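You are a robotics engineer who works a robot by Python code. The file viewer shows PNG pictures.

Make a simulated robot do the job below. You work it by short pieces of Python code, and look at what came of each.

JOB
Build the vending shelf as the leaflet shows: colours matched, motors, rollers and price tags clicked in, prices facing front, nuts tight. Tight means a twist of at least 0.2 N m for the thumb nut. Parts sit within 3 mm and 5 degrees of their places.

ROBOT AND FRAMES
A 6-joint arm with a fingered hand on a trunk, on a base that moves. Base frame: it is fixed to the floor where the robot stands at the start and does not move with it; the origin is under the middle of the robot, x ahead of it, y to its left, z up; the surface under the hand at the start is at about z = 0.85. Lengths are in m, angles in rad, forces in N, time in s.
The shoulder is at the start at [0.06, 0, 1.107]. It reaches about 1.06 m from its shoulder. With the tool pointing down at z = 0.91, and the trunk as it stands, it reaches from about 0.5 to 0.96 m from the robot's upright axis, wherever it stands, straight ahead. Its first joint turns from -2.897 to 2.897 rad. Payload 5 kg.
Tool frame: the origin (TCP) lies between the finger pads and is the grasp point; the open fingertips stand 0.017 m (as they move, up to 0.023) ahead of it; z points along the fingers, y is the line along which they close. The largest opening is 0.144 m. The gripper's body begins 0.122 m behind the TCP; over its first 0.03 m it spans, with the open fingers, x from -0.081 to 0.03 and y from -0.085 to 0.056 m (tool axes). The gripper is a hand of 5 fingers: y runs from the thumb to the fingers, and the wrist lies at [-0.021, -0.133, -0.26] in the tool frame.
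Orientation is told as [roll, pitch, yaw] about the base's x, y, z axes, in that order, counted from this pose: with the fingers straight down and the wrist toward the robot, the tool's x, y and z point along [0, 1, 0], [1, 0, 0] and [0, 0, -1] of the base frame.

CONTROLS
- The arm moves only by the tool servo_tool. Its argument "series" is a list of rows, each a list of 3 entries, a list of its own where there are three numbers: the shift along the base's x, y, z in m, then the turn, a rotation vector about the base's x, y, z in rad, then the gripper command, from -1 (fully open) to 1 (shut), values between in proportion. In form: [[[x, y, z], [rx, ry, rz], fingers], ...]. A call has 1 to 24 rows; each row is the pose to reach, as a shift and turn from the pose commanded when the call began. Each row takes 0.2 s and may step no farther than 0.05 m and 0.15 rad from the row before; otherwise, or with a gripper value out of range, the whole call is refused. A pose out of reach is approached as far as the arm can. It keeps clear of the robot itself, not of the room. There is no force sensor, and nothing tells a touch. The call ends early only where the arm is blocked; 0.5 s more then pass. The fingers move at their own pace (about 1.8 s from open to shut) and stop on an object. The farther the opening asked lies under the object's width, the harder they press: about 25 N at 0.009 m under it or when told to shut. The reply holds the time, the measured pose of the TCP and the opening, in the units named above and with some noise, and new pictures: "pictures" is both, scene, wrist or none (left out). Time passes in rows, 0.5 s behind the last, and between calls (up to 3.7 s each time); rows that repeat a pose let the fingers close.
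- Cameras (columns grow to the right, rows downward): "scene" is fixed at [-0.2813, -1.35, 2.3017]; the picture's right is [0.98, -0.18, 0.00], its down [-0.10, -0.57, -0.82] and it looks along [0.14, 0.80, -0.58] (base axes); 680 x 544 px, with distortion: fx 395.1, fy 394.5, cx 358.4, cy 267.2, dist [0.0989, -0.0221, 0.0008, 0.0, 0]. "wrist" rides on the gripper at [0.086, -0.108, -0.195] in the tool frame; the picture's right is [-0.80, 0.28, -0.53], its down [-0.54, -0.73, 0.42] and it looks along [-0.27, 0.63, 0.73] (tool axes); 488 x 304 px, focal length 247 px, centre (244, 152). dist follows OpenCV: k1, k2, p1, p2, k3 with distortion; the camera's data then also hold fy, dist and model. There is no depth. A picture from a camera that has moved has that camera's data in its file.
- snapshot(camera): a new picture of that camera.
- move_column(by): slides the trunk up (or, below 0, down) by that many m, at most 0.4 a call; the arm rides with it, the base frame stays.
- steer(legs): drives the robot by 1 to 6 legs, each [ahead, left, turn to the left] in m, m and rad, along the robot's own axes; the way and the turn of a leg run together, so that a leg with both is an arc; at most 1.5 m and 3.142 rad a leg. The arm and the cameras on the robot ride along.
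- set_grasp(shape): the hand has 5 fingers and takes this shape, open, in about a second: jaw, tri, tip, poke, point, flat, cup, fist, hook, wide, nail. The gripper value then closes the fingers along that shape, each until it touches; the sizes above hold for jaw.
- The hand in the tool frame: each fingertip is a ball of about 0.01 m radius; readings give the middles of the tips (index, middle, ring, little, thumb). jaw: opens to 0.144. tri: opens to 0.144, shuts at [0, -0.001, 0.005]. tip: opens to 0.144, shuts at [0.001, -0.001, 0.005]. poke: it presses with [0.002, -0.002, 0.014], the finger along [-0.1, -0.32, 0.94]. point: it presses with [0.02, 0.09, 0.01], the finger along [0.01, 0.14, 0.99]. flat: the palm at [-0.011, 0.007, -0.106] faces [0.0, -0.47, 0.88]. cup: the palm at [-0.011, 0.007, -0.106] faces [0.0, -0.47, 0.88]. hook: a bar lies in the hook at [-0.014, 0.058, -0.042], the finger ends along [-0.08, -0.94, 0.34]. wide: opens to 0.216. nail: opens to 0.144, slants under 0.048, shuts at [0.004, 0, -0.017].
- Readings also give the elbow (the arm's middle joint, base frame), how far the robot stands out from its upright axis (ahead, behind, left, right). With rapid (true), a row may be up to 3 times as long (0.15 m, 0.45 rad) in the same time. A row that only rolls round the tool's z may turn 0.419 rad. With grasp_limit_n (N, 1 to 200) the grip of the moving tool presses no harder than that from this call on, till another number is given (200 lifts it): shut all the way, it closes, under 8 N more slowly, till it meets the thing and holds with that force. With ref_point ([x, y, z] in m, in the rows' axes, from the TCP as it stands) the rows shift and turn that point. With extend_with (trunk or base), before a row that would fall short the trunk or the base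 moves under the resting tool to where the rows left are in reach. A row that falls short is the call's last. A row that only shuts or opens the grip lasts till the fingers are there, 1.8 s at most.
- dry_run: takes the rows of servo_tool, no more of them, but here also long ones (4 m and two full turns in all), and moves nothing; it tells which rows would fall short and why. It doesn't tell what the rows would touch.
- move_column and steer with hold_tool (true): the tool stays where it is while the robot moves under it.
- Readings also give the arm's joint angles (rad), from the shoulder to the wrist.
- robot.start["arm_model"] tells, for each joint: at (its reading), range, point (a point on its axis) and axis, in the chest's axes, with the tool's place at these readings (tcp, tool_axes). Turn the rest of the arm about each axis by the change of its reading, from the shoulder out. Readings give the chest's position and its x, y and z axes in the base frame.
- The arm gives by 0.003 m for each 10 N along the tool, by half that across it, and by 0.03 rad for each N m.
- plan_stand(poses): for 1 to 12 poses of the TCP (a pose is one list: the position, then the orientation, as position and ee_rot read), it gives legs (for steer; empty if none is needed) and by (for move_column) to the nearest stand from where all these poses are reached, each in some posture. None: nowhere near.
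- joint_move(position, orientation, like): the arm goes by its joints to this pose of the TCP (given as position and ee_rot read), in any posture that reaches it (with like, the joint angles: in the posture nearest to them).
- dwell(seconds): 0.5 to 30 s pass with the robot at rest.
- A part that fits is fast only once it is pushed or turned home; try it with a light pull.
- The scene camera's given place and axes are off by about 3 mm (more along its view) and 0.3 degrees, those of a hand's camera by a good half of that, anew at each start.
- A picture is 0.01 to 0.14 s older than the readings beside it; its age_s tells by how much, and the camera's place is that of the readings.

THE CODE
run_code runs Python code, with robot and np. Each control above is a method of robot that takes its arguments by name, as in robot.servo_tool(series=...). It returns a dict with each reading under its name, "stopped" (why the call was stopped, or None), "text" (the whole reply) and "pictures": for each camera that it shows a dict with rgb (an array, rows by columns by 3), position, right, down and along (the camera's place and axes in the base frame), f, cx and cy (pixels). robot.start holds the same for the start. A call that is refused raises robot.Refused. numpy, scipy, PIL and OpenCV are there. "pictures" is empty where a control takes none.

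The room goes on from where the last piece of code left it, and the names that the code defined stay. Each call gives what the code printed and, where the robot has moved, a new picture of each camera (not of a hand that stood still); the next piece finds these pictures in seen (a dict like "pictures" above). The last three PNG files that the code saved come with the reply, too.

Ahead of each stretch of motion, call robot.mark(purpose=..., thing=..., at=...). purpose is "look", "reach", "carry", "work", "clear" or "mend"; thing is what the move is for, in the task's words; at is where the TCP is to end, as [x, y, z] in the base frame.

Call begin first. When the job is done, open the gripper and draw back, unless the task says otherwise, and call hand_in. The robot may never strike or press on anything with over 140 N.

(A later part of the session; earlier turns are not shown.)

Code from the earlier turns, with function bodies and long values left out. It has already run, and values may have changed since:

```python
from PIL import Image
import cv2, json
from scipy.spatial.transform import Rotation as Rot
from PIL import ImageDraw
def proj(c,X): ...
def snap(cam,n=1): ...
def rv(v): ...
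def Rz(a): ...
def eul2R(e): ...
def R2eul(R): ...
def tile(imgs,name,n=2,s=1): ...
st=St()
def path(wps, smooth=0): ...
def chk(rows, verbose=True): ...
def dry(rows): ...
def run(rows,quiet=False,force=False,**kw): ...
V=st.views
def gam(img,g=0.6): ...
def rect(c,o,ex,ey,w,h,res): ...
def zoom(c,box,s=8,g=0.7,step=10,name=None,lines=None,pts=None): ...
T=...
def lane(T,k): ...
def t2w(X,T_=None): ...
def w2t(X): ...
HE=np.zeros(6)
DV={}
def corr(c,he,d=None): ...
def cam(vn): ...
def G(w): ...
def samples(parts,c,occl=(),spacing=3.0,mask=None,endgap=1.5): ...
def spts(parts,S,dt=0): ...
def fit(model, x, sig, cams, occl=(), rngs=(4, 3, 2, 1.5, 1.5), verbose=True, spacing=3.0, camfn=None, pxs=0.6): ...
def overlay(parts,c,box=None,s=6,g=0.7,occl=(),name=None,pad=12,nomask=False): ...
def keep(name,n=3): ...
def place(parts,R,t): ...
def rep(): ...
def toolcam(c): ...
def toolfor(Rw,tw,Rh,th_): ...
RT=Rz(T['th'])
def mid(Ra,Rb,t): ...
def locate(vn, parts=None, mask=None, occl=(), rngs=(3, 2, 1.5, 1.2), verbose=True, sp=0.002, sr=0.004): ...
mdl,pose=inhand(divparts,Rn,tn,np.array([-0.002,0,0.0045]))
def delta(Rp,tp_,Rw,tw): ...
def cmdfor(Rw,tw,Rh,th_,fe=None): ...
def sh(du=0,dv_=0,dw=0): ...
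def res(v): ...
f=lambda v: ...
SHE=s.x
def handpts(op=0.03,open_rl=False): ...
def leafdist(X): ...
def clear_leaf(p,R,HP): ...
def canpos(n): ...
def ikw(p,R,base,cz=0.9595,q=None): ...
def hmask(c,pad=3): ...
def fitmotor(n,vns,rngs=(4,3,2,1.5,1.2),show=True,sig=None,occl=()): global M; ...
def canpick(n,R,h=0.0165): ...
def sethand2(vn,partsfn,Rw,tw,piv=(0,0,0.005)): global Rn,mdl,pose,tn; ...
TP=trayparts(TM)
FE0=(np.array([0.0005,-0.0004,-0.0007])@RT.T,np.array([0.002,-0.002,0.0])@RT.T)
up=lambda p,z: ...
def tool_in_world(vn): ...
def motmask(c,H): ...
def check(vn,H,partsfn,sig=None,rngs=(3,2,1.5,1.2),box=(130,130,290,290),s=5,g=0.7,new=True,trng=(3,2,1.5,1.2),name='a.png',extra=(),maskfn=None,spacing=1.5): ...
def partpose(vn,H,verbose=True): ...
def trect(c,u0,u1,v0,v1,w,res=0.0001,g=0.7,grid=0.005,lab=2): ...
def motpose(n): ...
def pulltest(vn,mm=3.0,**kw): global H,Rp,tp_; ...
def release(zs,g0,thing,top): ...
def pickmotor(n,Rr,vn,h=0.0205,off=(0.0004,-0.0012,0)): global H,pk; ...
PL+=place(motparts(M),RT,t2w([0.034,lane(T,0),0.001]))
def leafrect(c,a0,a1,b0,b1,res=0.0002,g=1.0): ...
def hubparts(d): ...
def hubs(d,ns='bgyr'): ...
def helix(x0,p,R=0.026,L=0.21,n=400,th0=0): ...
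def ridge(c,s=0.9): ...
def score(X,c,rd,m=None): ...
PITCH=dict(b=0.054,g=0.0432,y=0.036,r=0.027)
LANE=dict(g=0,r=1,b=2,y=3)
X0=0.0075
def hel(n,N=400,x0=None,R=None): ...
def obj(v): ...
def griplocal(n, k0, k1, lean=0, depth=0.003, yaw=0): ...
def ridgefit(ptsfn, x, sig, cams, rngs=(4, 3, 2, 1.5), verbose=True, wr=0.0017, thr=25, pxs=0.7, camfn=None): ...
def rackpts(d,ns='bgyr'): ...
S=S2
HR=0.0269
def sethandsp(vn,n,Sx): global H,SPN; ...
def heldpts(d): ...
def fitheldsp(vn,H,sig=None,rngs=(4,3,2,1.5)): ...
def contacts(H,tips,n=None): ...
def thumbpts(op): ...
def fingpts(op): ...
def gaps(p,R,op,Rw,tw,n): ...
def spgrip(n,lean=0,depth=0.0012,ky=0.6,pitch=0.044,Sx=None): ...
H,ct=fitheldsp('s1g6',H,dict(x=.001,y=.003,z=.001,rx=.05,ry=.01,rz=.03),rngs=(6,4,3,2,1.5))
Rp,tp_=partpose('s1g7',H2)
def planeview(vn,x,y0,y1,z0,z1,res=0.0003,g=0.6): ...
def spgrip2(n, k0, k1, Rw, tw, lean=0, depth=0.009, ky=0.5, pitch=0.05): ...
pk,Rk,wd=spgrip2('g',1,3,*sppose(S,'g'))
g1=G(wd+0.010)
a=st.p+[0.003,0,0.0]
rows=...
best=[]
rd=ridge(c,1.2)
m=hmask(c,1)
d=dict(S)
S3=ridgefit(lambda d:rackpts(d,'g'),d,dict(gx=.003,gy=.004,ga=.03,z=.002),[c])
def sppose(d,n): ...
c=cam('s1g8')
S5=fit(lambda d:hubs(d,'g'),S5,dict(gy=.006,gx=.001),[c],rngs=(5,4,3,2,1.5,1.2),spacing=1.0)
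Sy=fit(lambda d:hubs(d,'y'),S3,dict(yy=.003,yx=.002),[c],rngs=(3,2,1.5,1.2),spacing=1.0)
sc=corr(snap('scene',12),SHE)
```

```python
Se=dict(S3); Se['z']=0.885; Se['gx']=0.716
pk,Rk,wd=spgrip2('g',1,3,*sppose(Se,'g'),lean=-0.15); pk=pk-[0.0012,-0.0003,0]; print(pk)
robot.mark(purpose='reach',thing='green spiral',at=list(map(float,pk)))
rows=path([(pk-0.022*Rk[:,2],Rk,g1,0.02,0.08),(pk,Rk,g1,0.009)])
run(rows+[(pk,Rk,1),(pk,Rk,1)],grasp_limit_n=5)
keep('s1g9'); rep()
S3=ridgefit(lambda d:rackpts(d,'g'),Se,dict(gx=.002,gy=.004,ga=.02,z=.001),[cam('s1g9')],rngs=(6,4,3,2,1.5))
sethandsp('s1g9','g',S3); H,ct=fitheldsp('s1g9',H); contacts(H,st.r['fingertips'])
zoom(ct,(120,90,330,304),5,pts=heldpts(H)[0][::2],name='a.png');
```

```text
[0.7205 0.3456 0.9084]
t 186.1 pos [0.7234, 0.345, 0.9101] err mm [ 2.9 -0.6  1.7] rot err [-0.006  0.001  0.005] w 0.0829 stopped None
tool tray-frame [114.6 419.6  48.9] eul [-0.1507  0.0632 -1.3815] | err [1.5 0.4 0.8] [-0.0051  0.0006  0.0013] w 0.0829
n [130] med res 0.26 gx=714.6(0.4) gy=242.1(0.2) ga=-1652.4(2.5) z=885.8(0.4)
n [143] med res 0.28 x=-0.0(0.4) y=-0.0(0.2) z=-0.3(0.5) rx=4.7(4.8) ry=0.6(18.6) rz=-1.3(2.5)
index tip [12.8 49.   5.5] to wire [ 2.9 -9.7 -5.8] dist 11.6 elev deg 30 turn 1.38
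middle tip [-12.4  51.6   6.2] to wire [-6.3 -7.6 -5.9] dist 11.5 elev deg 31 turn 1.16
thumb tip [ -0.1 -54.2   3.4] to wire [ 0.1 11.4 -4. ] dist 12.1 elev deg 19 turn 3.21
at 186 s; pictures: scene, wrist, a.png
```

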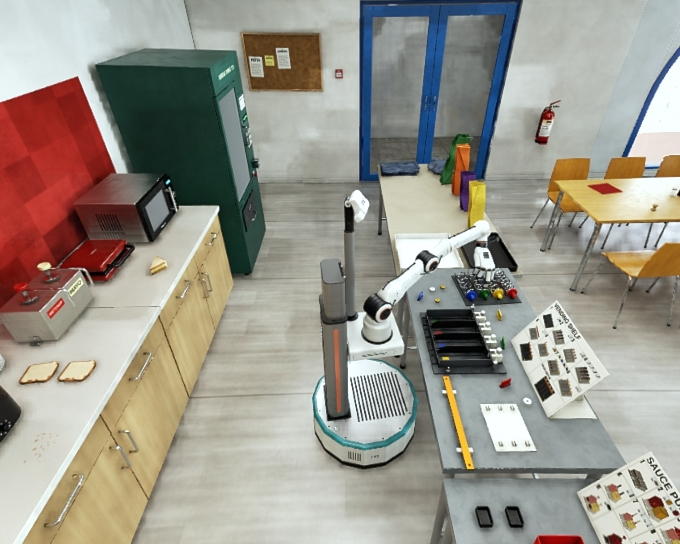

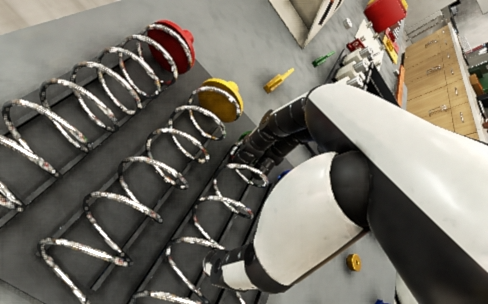

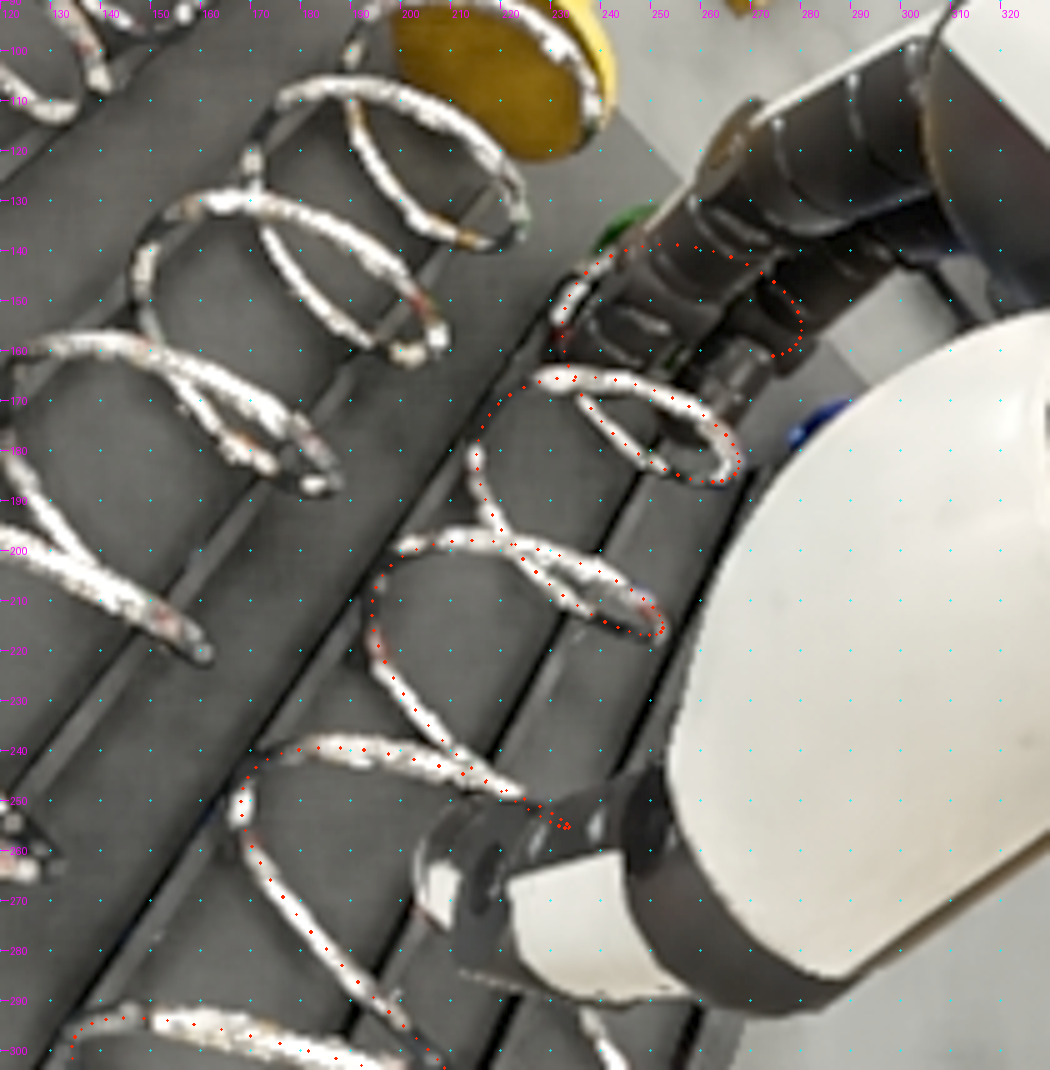

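```python
robot.mark(purpose='mend',thing='green spiral',at=list(map(float,st.p+[0,0,0.008])))
run(path([(st.p+[0,0,0.008],None,1,0.003)]))
keep('s1g10'); H,ct=fitheldsp('s1g10',H,dict(x=.002,y=.003,z=.002,rx=.05,ry=.01,rz=.05),rngs=(6,4,3,2,1.5)); partpose('s1g10',H); contacts(H,st.r['fingertips'])
zoom(ct,(120,90,330,304),5,pts=heldpts(H)[0][::2],name='a.png');
```

```text
t 187.5 pos [0.7223, 0.344, 0.9172] err mm [ 1.8 -1.6  0.8] rot err [-0.004  0.002  0.003] w 0.0829 stopped None
n [147] med res 0.25 x=-0.1(0.3) y=-0.1(0.2) z=-0.1(0.5) rx=9.8(4.2) ry=0.6(9.9) rz=0.0(2.5)
part at [120.4 317.   30.6] rot [ 0.0085  0.0101 -1.5095]
index tip [12.8 49.   5.5] to wire [ 2.6 -9.7 -5.5] dist 11.4 elev deg 29 turn 1.38
middle tip [-12.4  51.6   6.2] to wire [-6.1 -7.7 -5.7] dist 11.4 elev deg 30 turn 1.17
thumb tip [ -0.1 -54.2   3.4] to wire [ 0.1 11.3 -3.9] dist 12.0 elev deg 19 turn 3.21
at 188 s; pictures: scene, wrist, a.png
```

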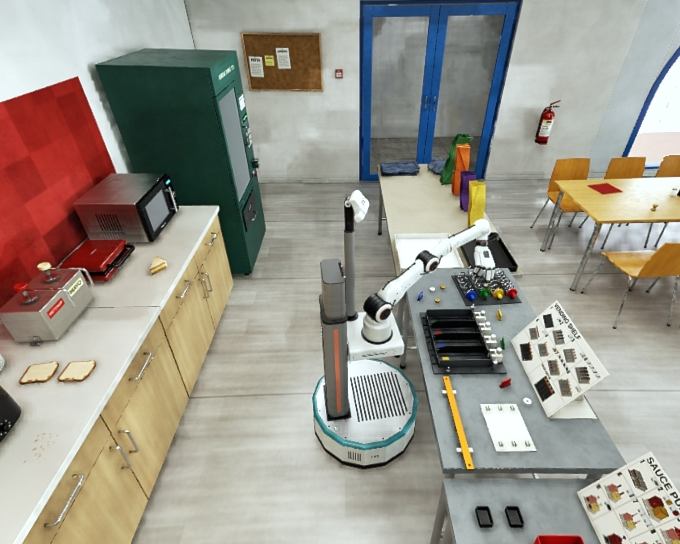

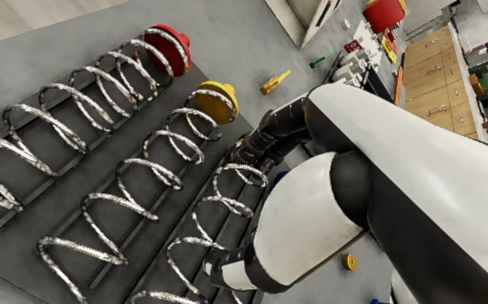

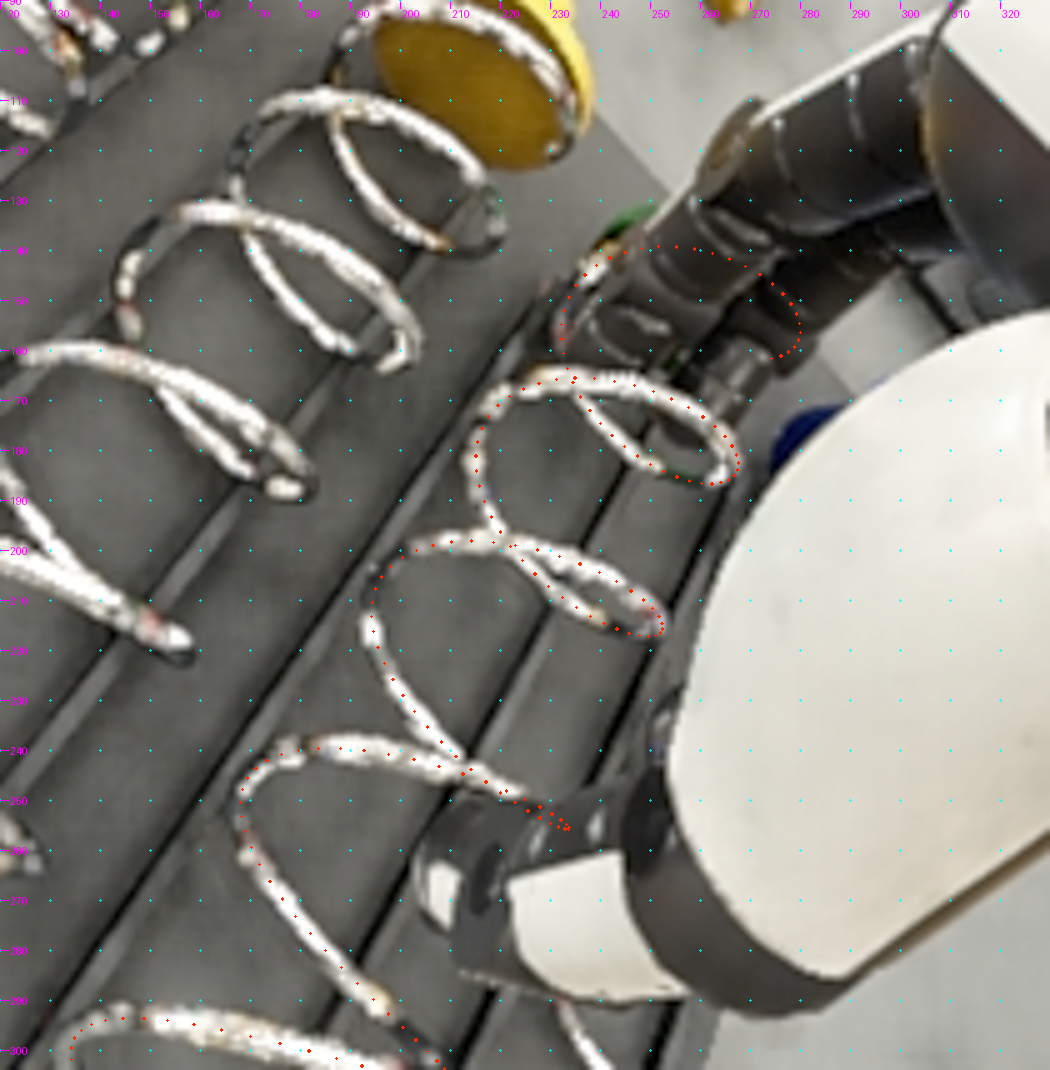

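```python
def greenmask(c,col):
    r,g,b=[c['rgb'][...,i].astype(float) for i in range(3)]
    return {'g':g-(r+b)/2,'r':r-(g+b)/2,'b':b-(r+g)/2,'y':(r+g)/2-b}[col]
Rh,th_=pose(H)
ims=[]
for off in (-0.005,-0.0078,-0.0105):
    ims.append(overlay(place(hubparts(S),Rh,th_+Rh@[off,0,0]),ct,(222,122,272,172),10,0.6,nomask=True))
H_save=(mdl,pose,dict(H))
for vn,gy in (('s1g1',None),('s1g4',None)):
    Sx=ridgefit(lambda d:rackpts(d,'g'),{**S,'gy':0.246,'gx':0.7135,'z':0.8852},dict(gx=.002,gy=.003,ga=.01,z=.0007),[cam(vn)])
    ims.append(overlay(hubs(Sx,'g'),cam(vn),(215,132,265,182),10,0.6,nomask=True))
tile(ims,'a.png',3)
```

```text
n [104] med res 0.26 gx=714.1(0.3) gy=246.4(0.2) ga=-1659.9(2.7) z=886.2(0.5)
n [110] med res 0.28 gx=713.4(0.5) gy=246.2(0.2) ga=-1635.6(3.9) z=885.9(0.5)
at 188 s; pictures: a.png
```

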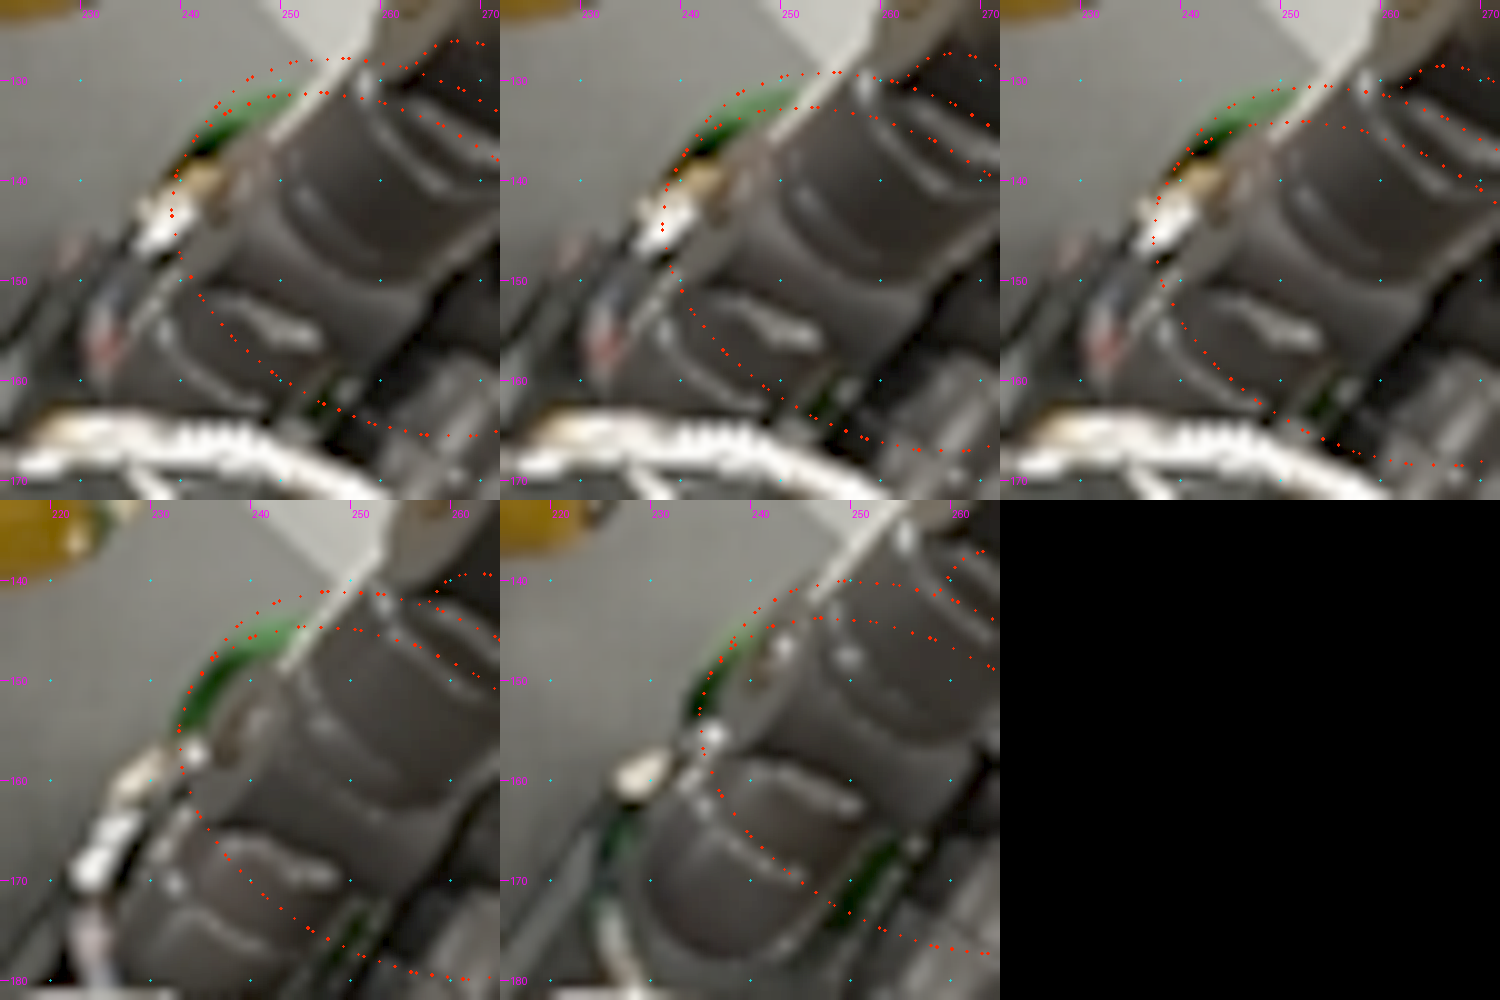

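```python
HOFF=-0.0079
def sptarget(n,u,w,roll,dv=0): 
    Rw=RT@rv(np.array([roll,0,0])); return Rw,t2w([u-HOFF,lane(T,LANE[n])+dv,w])
def carrysp(n,roll,w=0.08,zc=0.975):
    Rh,th_=pose(H); Rw,tw=sptarget(n,-0.0035,w,roll)
    pc,Rc=cmdfor(Rw,tw,Rh,th_,FE0); print(pc,R2eul(RT.T@Rc))
    zt=zc+(pc[2]-tw[2])
    a=up(st.p,zt-0.01)
    rows=path([(st.p+[0,0,0.012],None,1,0.012),(a,None,1,0.025),(up(0.5*(a+pc)+[0.02,0.0,0],zt+0.005),mid(st.R,Rc,0.55),1,0.035,0.12),(up(pc,zt),Rc,1,0.035,0.12),(pc,Rc,1,0.015)],smooth=2)
    chk(rows); return rows
rows=carrysp('g',0.6)
def spcheck(vn,name='a.png',box=(120,60,330,304),s=5,sig=None):
    global H,Rp,tp_
    keep(vn); c=V[vn]
    H,ct=fitheldsp(vn,H,sig or dict(x=.001,y=.002,z=.0007,rx=.03,ry=.005,rz=.03),rngs=(5,4,3,2,1.5))
    m=hmask(c,2).copy(); uv=proj(ct,heldpts(H)[0]); dep=(heldpts(H)[0]-ct['position'])@np.array(ct['along'])
    cv2.polylines(m,[np.round(uv[dep>0.05]-0.5).astype(np.int32)],False,1,9)
    Rh,th_=pose(H); hv_=np.concatenate([q.v for q in place(hubparts(S),Rh,th_+Rh@[HOFF,0,0])]); cv2.fillConvexPoly(m,cv2.convexHull(np.round(proj(ct,hv_)).astype(np.int32)),1)
    for L in SPL:
        cc=corr(c,HE); dep=(L-cc['position'])@np.array(cc['along']); cv2.polylines(m,[np.round(proj(cc,L[dep>0.05])-0.5).astype(np.int32)],False,1,8)
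    DV[vn]=locate(vn,parts=TP+PL,mask=m,sp=0.0008,sr=0.001)
    Rp,tp_=partpose(vn,H,False); hub=tp_+Rp@[HOFF,0,0]; ax=RT.T@Rp[:,0]
    print('hub',(w2t(hub)*1000).round(1),'front',(w2t(hub-Rp[:,0]*0.2226)*1000).round(1),'yaw %.4f pitch(hub up) %.4f roll %.3f'%(ax[1],ax[2],Rot.from_matrix(RT.T@Rp).as_rotvec()[0]))
    if name:
        cc=cam(vn); parts=TP+PL+place(hubparts(S),Rp,hub); X=np.concatenate([spts(parts,samples(parts,cc,(),2.0,hmask(cc,0),0.3)),(hel(SPN,200)@Rp.T+tp_)])
        tile([zoom(cc,box,s-1,0.6),zoom(cc,box,s-1,0.6,pts=X)],name,2)
SPL=[]
robot.mark(purpose='carry',thing='green spiral',at=list(map(float,rows[-1][0]-[0,0,0.051])))
run(rows+[rows[-1]])
spcheck('s1p0'); rep(); print(st.r['fingertips'])
```

```text
[0.4659 0.0742 0.9597] [ 0.4418 -0.0259  0.1364]
rows 21 bad [(1, np.float64(0.028)), (2, np.float64(0.0573))] maxdq [0.16 0.2  0.   0.33 0.34 0.39 0.41] 
 qend [ 0.7  -0.31  0.    2.29  0.55  1.2  -1.31] min|q5| 0.84 qmin [-0.44 -0.38  0.    0.2  -2.06  0.84 -1.31] qmax [0.7  1.1  0.   2.29 0.55 2.86 1.06]
DRY: would fall short: row 3 (row 3: joint 5 at its end (1 is at the shoulder); short by 0.01 m and 0.0 rad; another posture of the arm reaches the last pose; with extend_with the robot looks for a place from which the rows are in reach)
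fingertips at the last pose, as now bent (base frame): [[0.516, 0.086, 0.962], [0.52, 0.064, 0.951], [0.457, 0.002, 1.026], [0.456, -0.016, 1.026], [0.413, 0.075, 0.955]]
Traceback (most recent call last):
  File "code137", line 29, in <module>
    run(rows+[rows[-1]])
    ~~~^^^^^^^^^^^^^^^^^
  File "code12", line 22, in run
    if not force and not dry(rows): raise RuntimeError('dry run failed')
                                    ^^^^^^^^^^^^^^^^^^^^^^^^^^^^^^^^^^^^
RuntimeError: dry run failed
at 188 s; pictures: scene, wrist
```

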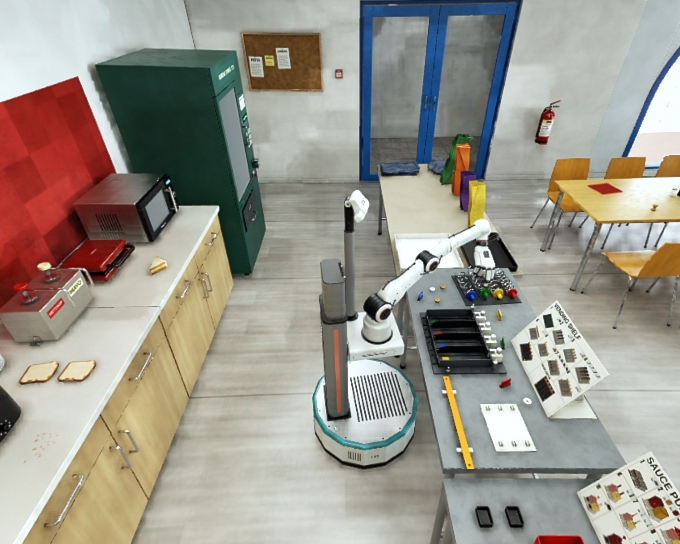

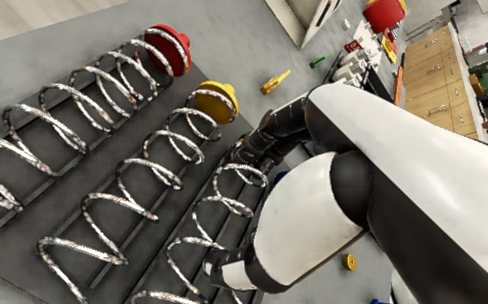

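```python
def carrysp(n,roll,w=0.08,zc=0.975,early=0.5):
    Rh,th_=pose(H); Rw,tw=sptarget(n,-0.0035,w,roll)
    R0=st.R@Rh; t0=st.p+st.R@th_           # spiral pose by the commanded hand pose
    pc,Rc=cmdfor(Rw,tw,Rh,th_,FE0); R1=Rc@Rh; t1=pc+Rc@th_
    gl=np.array([-(Rh.T@th_)[0],0,0])       # axis point under the TCP
    c0,c1=t0+R0@gl,t1+R1@gl
    Rr=lambda f:rv(np.array([roll*f,0,0]))
    R1n=R1@Rr(-1)
    def tp2(c,f,fr): 
        R=mid(R0,R1n,f)@Rr(fr); return toolfor(R,c-R@gl,Rh,th_)
    w_=[(*tp2(c0+[0,0,0.012],0,early*0.15),1,0.012),(*tp2(up(c0,zc-0.012),0,early),1,0.025,0.1),(*tp2(up(0.5*(c0+c1)+[0.02,0,0],zc+0.005),0.55,1),1,0.035,0.12),(*tp2(up(c1,zc),1,1),1,0.035,0.12),(pc,Rc,1,0.015)]
    rows=path(w_,smooth=2); chk(rows); return rows
rows=carrysp('g',0.6)
run(rows+[rows[-1]])
spcheck('s1p0'); rep(); print(st.r['fingertips'])
```

```text
rows 21 bad [] maxdq [0.15 0.13 0.   0.19 0.36 0.19 0.52] 
 qend [ 0.7  -0.31  0.    2.29  0.55  1.2  -1.31] min|q5| 0.57 qmin [-0.5  -0.43  0.    0.5  -1.56  0.57 -1.31] qmax [0.7  1.   0.   2.29 0.55 2.57 1.53]
t 193.2 pos [0.4684, 0.0716, 0.9611] err mm [ 2.5 -2.6  1.4] rot err [-0.003  0.001 -0.002] w 0.0828 stopped None
n [167] med res 0.25 x=-1.8(0.2) y=0.6(0.2) z=-0.4(0.4) rx=-1.3(3.7) ry=-0.2(5.0) rz=-0.8(2.2)
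n [641] med res 0.22 a=0.3(0.3) b=-1.7(0.2) c=-0.6(0.2) d=-1.2(0.7) e=-0.2(0.9) f=0.1(0.6)
hub [ -0.6 124.5  79. ] front [-223.2  125.7   78.4] yaw -0.0055 pitch(hub up) 0.0027 roll 0.593
tool tray-frame [-98.1 114.7  98.6] eul [ 0.4376 -0.0191  0.1349] | err [ 1.8  0.6 -0.9] [-0.0051  0.0061 -0.0016] w 0.0828
[[0.0121, 0.0503, 0.006], [-0.0125, 0.0509, 0.0052], [-0.0355, -0.007, -0.0905], [-0.0521, -0.0096, -0.0987], [-0.0011, -0.0534, 0.0038]]
at 193 s; pictures: scene, wrist, a.png
```

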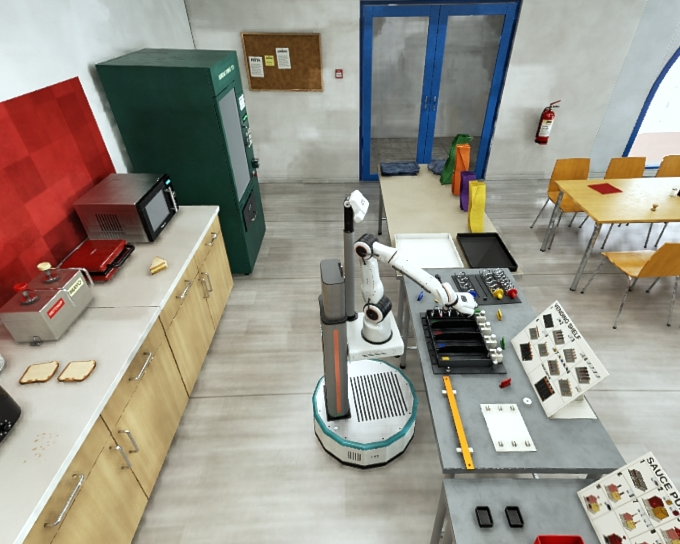

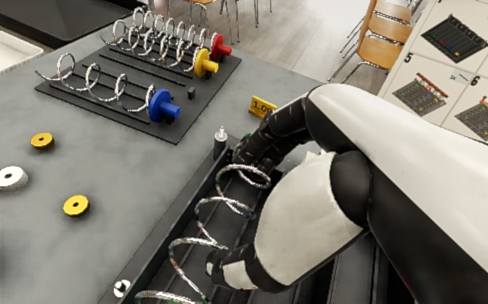

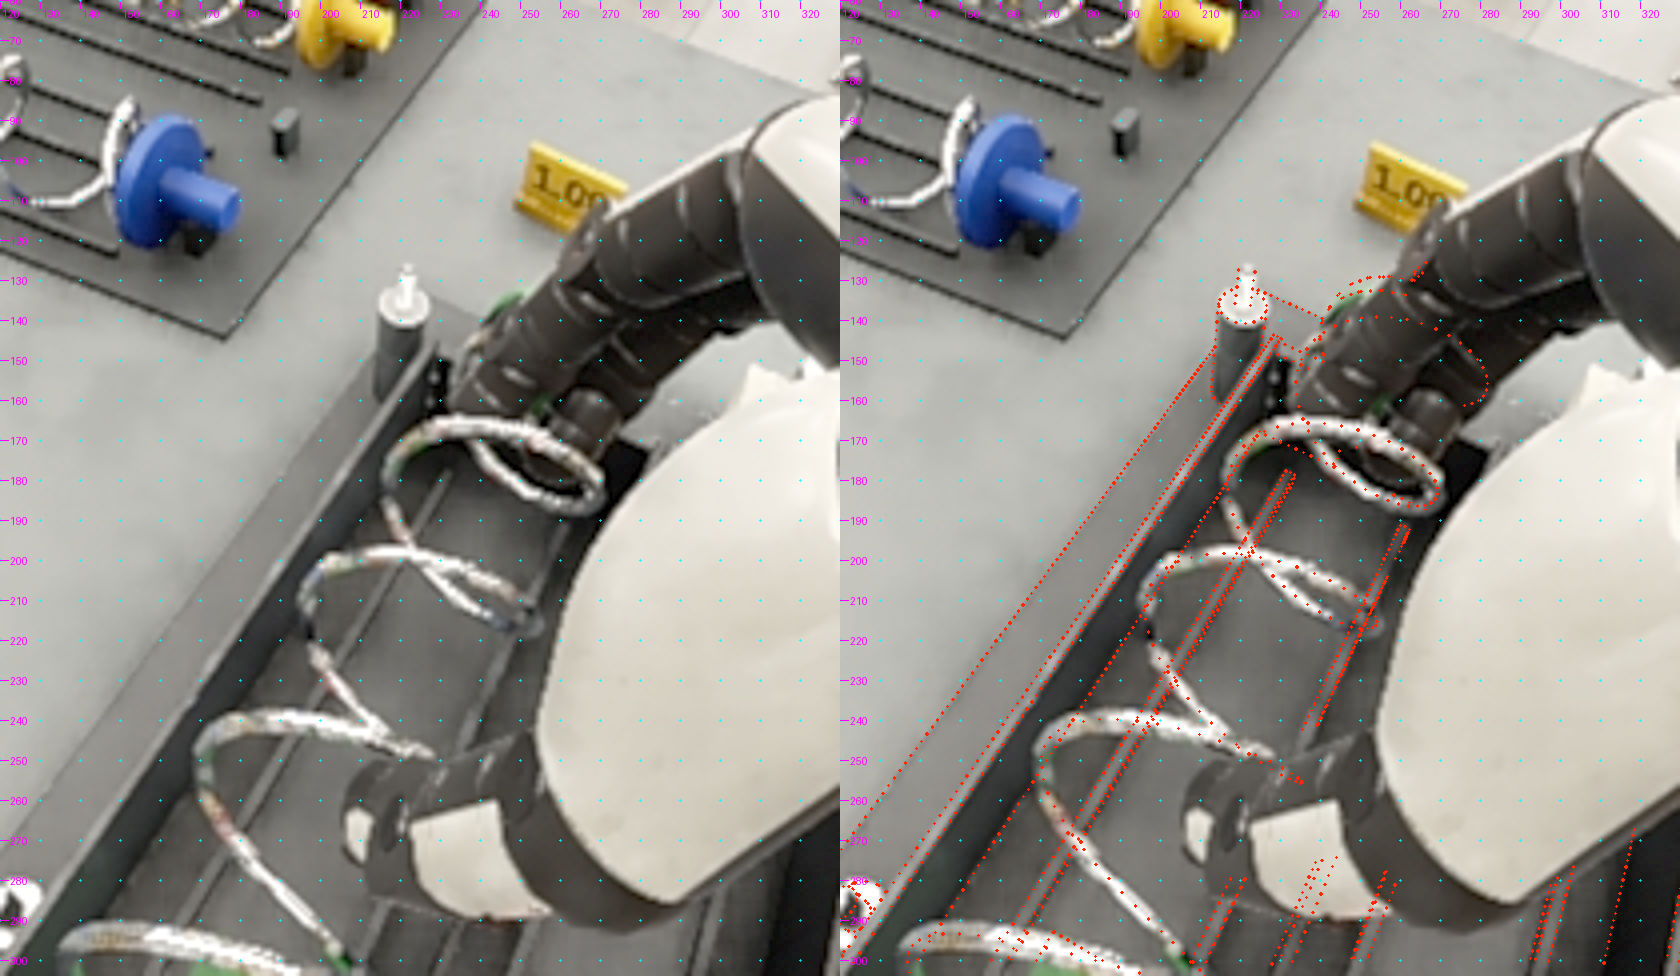

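```python
Rw,tw=sptarget('g',-0.003,0.074,0.6)
pc,Rc=delta(Rp,tp_,Rw,tw)
run(path([(pc,Rc,1,0.006),(pc+[0,0,-0.024],Rc,1,0.005)]))
spcheck('s1p1'); rep(); print(st.r['fingertips'])
```

```text
t 194.8 pos [0.4632, 0.0748, 0.931] err mm [-0.8 -2.1  0.1] rot err [ 0.001 -0.004 -0.001] w 0.0827 stopped None
n [148] med res 0.25 x=-1.4(0.2) y=0.6(0.2) z=-0.7(0.4) rx=3.2(3.8) ry=0.1(5.0) rz=13.8(2.9)
n [626] med res 0.22 a=-0.4(0.3) b=-1.0(0.2) c=-1.1(0.2) d=-0.6(0.7) e=0.9(0.8) f=-0.7(0.5)
hub [ -3.7 127.7  50.1] front [-226.3  129.9   50.7] yaw -0.0100 pitch(hub up) -0.0028 roll 0.605
tool tray-frame [-100.1  117.2   70.2] eul [ 0.4492 -0.0269  0.1422] | err [ 2.1  0.7 -0.4] [ 0.     -0.0026  0.0005] w 0.0827
[[0.0121, 0.0503, 0.006], [-0.0125, 0.0509, 0.0052], [-0.0355, -0.007, -0.0905], [-0.0521, -0.0096, -0.0987], [0.0001, -0.0535, 0.0052]]
at 195 s; pictures: scene, wrist, a.png
```

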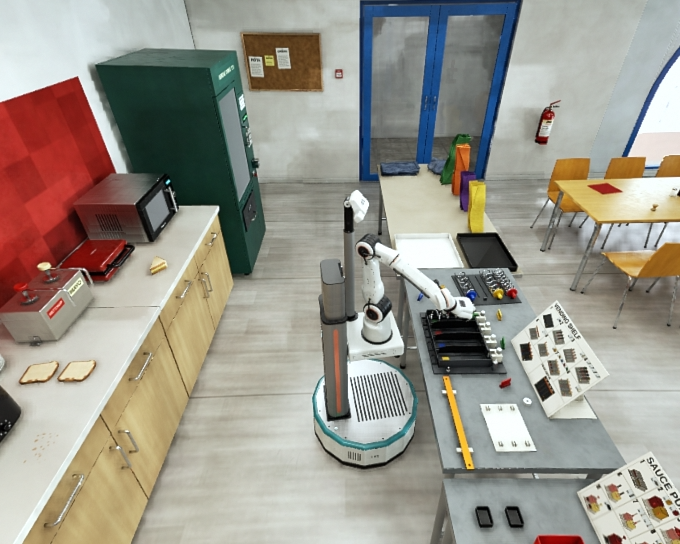

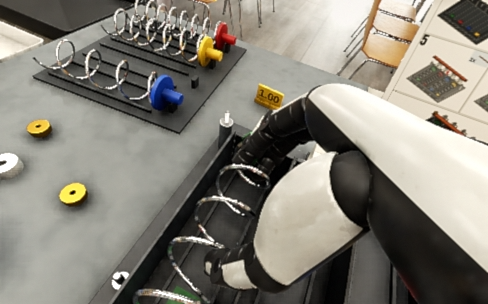

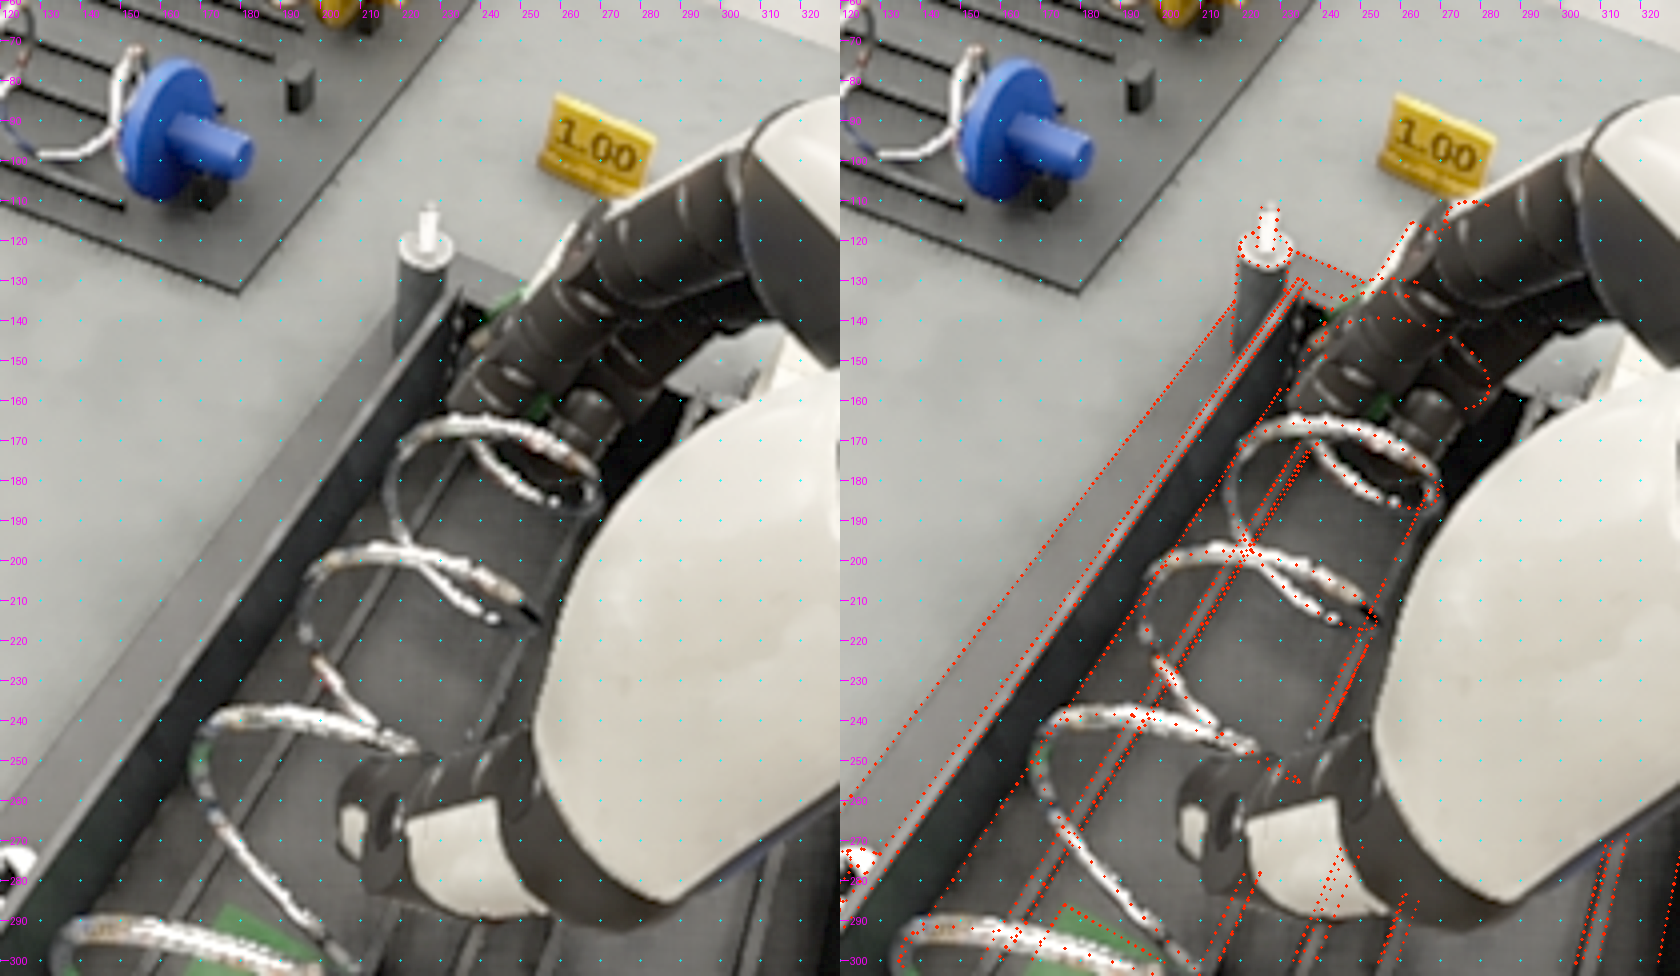

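```python
pc=st.p+sh(0.5,-1.3,0)
run(path([(pc+[0,0,-0.004],None,1,0.004),(pc+[0,0,-0.0205],None,1,0.004)]))
spcheck('s1p2'); rep(); print(st.r['fingertips'])
```

```text
t 196.5 pos [0.4663, 0.0759, 0.9123] err mm [2.  0.4 1.9] rot err [ 0.001 -0.004 -0.001] w 0.0827 stopped None
n [108] med res 0.25 x=-1.2(0.3) y=0.8(0.2) z=-0.8(0.5) rx=4.6(4.6) ry=0.1(5.0) rz=2.3(3.9)
n [679] med res 0.22 a=0.8(0.3) b=-0.3(0.2) c=-0.8(0.1) d=0.1(0.7) e=0.2(0.8) f=-0.9(0.5)
hub [ -3.9 127.7  30.7] front [-226.5  127.4   30.6] yaw 0.0010 pitch(hub up) 0.0006 roll 0.605
tool tray-frame [-101.7  115.    50. ] eul [ 0.4484 -0.0259  0.1425] | err [-0.  -0.2 -0.1] [-0.0009 -0.0017  0.0008] w 0.0827
[[0.0123, 0.0502, 0.0054], [-0.0125, 0.0515, 0.0047], [-0.0355, -0.007, -0.0905], [-0.0521, -0.0096, -0.0987], [-0.0004, -0.0536, 0.0042]]
at 197 s; pictures: scene, wrist, a.png
```

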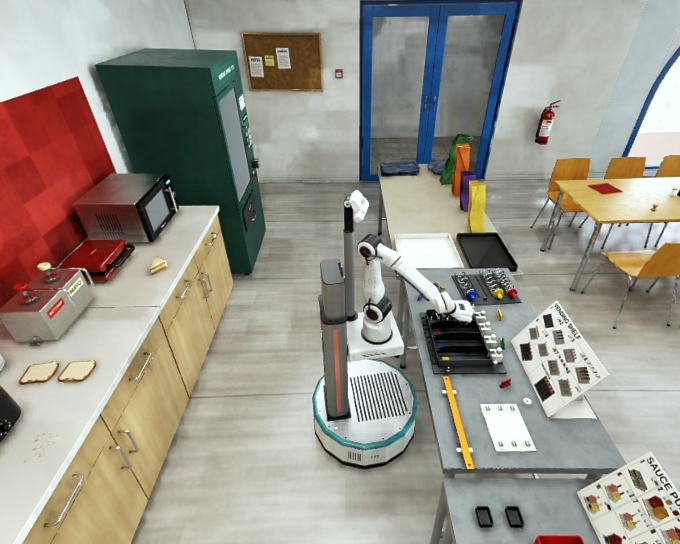

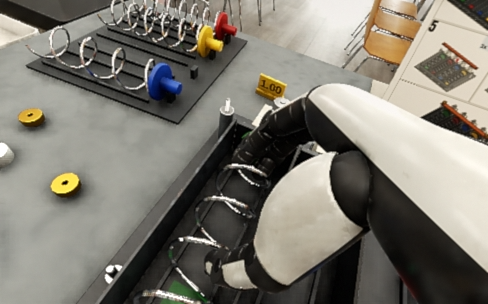

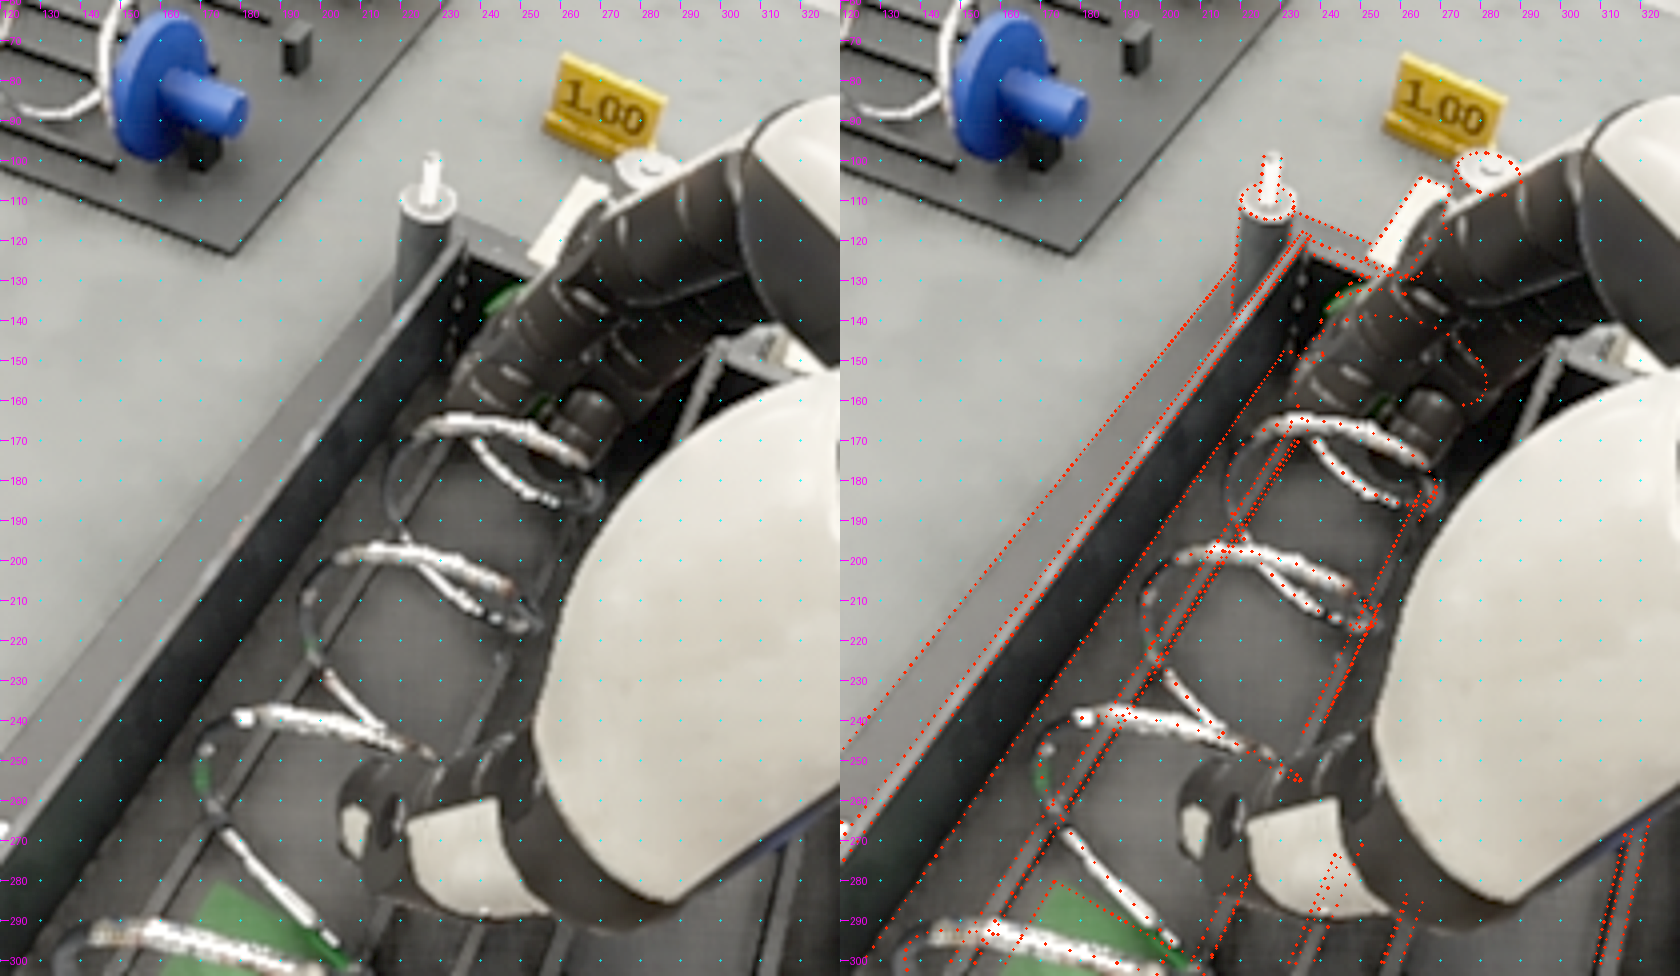

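```python
X0=0.0066; HOFF_G=HOFF
for k in 'bgyr':   # move the origins so that the wire stays where it was fitted
    S[k+'x']-=0.0009*np.cos(S[k+'a']); S[k+'y']-=0.0009*np.sin(S[k+'a'])
S['x0']=X0; S['z']=0.885; HOFF=0.0
SPL.append(hel('g',300,0.0075)@Rp.T+tp_+sh(1,0,-1.5))
a=st.p+sh(1.0,0,-1.5)
pk,Rk,wd=spgrip2('y',1,4,*sppose(S,'y'),lean=0.22,pitch=0.01,depth=0.0095); print(pk,wd); g2=G(wd+0.009)
hov=pk-0.036*Rk[:,2]
def leave(a,gopen):
    R=st.R; return [(a,R,1),(a,R,gopen)]+[(a-R[:,2]*d,R,gopen) for d in (0.01,0.025)]
def goto_from(rows,wps,smooth=2):
    sv=(st.p.copy(),st.R.copy(),st.g); st.p,st.R,st.g=rows[-1]
    try: r2=path(wps,smooth)
    finally: st.p,st.R,st.g=sv
    return r2
r1=leave(a,g1); b=r1[-1][0]
r2=goto_from(r1,[(up(b,0.965)+[0.015,0.0,0],None,g1,0.03),(up(hov*0.9+b*0.1,0.975),mid(st.R,Rk,0.92),g2,0.045,0.14),(hov,Rk,g2,0.025)])
chk(r1+r2); print(dry(r1+r2))
robot.mark(purpose='clear',thing='green spiral',at=list(map(float,b)))
run(r1)
robot.mark(purpose='reach',thing='yellow spiral',at=list(map(float,pk)))
run(r2)
keep('s2g0'); print(st.r['fingertips']); rep()
S3=ridgefit(lambda d:rackpts(d,'y'),S,dict(yx=.002,yy=.003,ya=.02,z=.001),[cam('s2g0')])
tile([zoom(cam('s2g0'),(120,90,330,304),4,pts=np.concatenate(rackpts(S3,'y'))[::2]),planeview('s2g0',0.012,-0.12,0.12,-0.1,0.06),planeview('s1g8',0.012,-0.12,0.12,-0.1,0.06),planeview('s2g0',0.021,-0.12,0.12,-0.1,0.06)],'a.png',2)
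```

```text
[0.7868 0.3417 0.9056] 0.10977999999999999
rows 20 bad [] maxdq [0.16 0.15 0.   0.2  0.38 0.2  0.55] 
 qend [-0.48  0.83  0.    0.79 -1.35  2.01  1.42] min|q5| 0.58 qmin [-0.48 -0.34  0.    0.79 -1.35  0.58 -1.41] qmax [0.72 0.83 0.   2.37 0.66 2.01 1.54]
True
t 198.6 pos [0.4655, 0.0641, 0.9324] err mm [ 0.8 -0.4  1. ] rot err [-0.002  0.001 -0.003] w 0.0999 stopped None
t 203.1 pos [0.78, 0.3406, 0.9416] err mm [ 1.1 -1.3  0.8] rot err [-0.002  0.001 -0.   ] w 0.1203 stopped None
[[0.0121, 0.0697, 0.006], [-0.0118, 0.07, 0.0042], [-0.0355, -0.0099, -0.0786], [-0.0506, -0.0118, -0.0873], [0.0, -0.07, 0.004]]
tool tray-frame [171.8 423.8  80.1] eul [ 0.2174 -0.0159 -1.391 ] | err [ 0.3 -0.1 -0.4] [-0.003   0.0009  0.0018] w 0.1203
n [164] med res 0.24 yx=790.2(0.4) yy=238.8(0.2) ya=-1643.3(3.0) z=885.9(0.4)
at 203 s; pictures: scene, wrist, a.png
```

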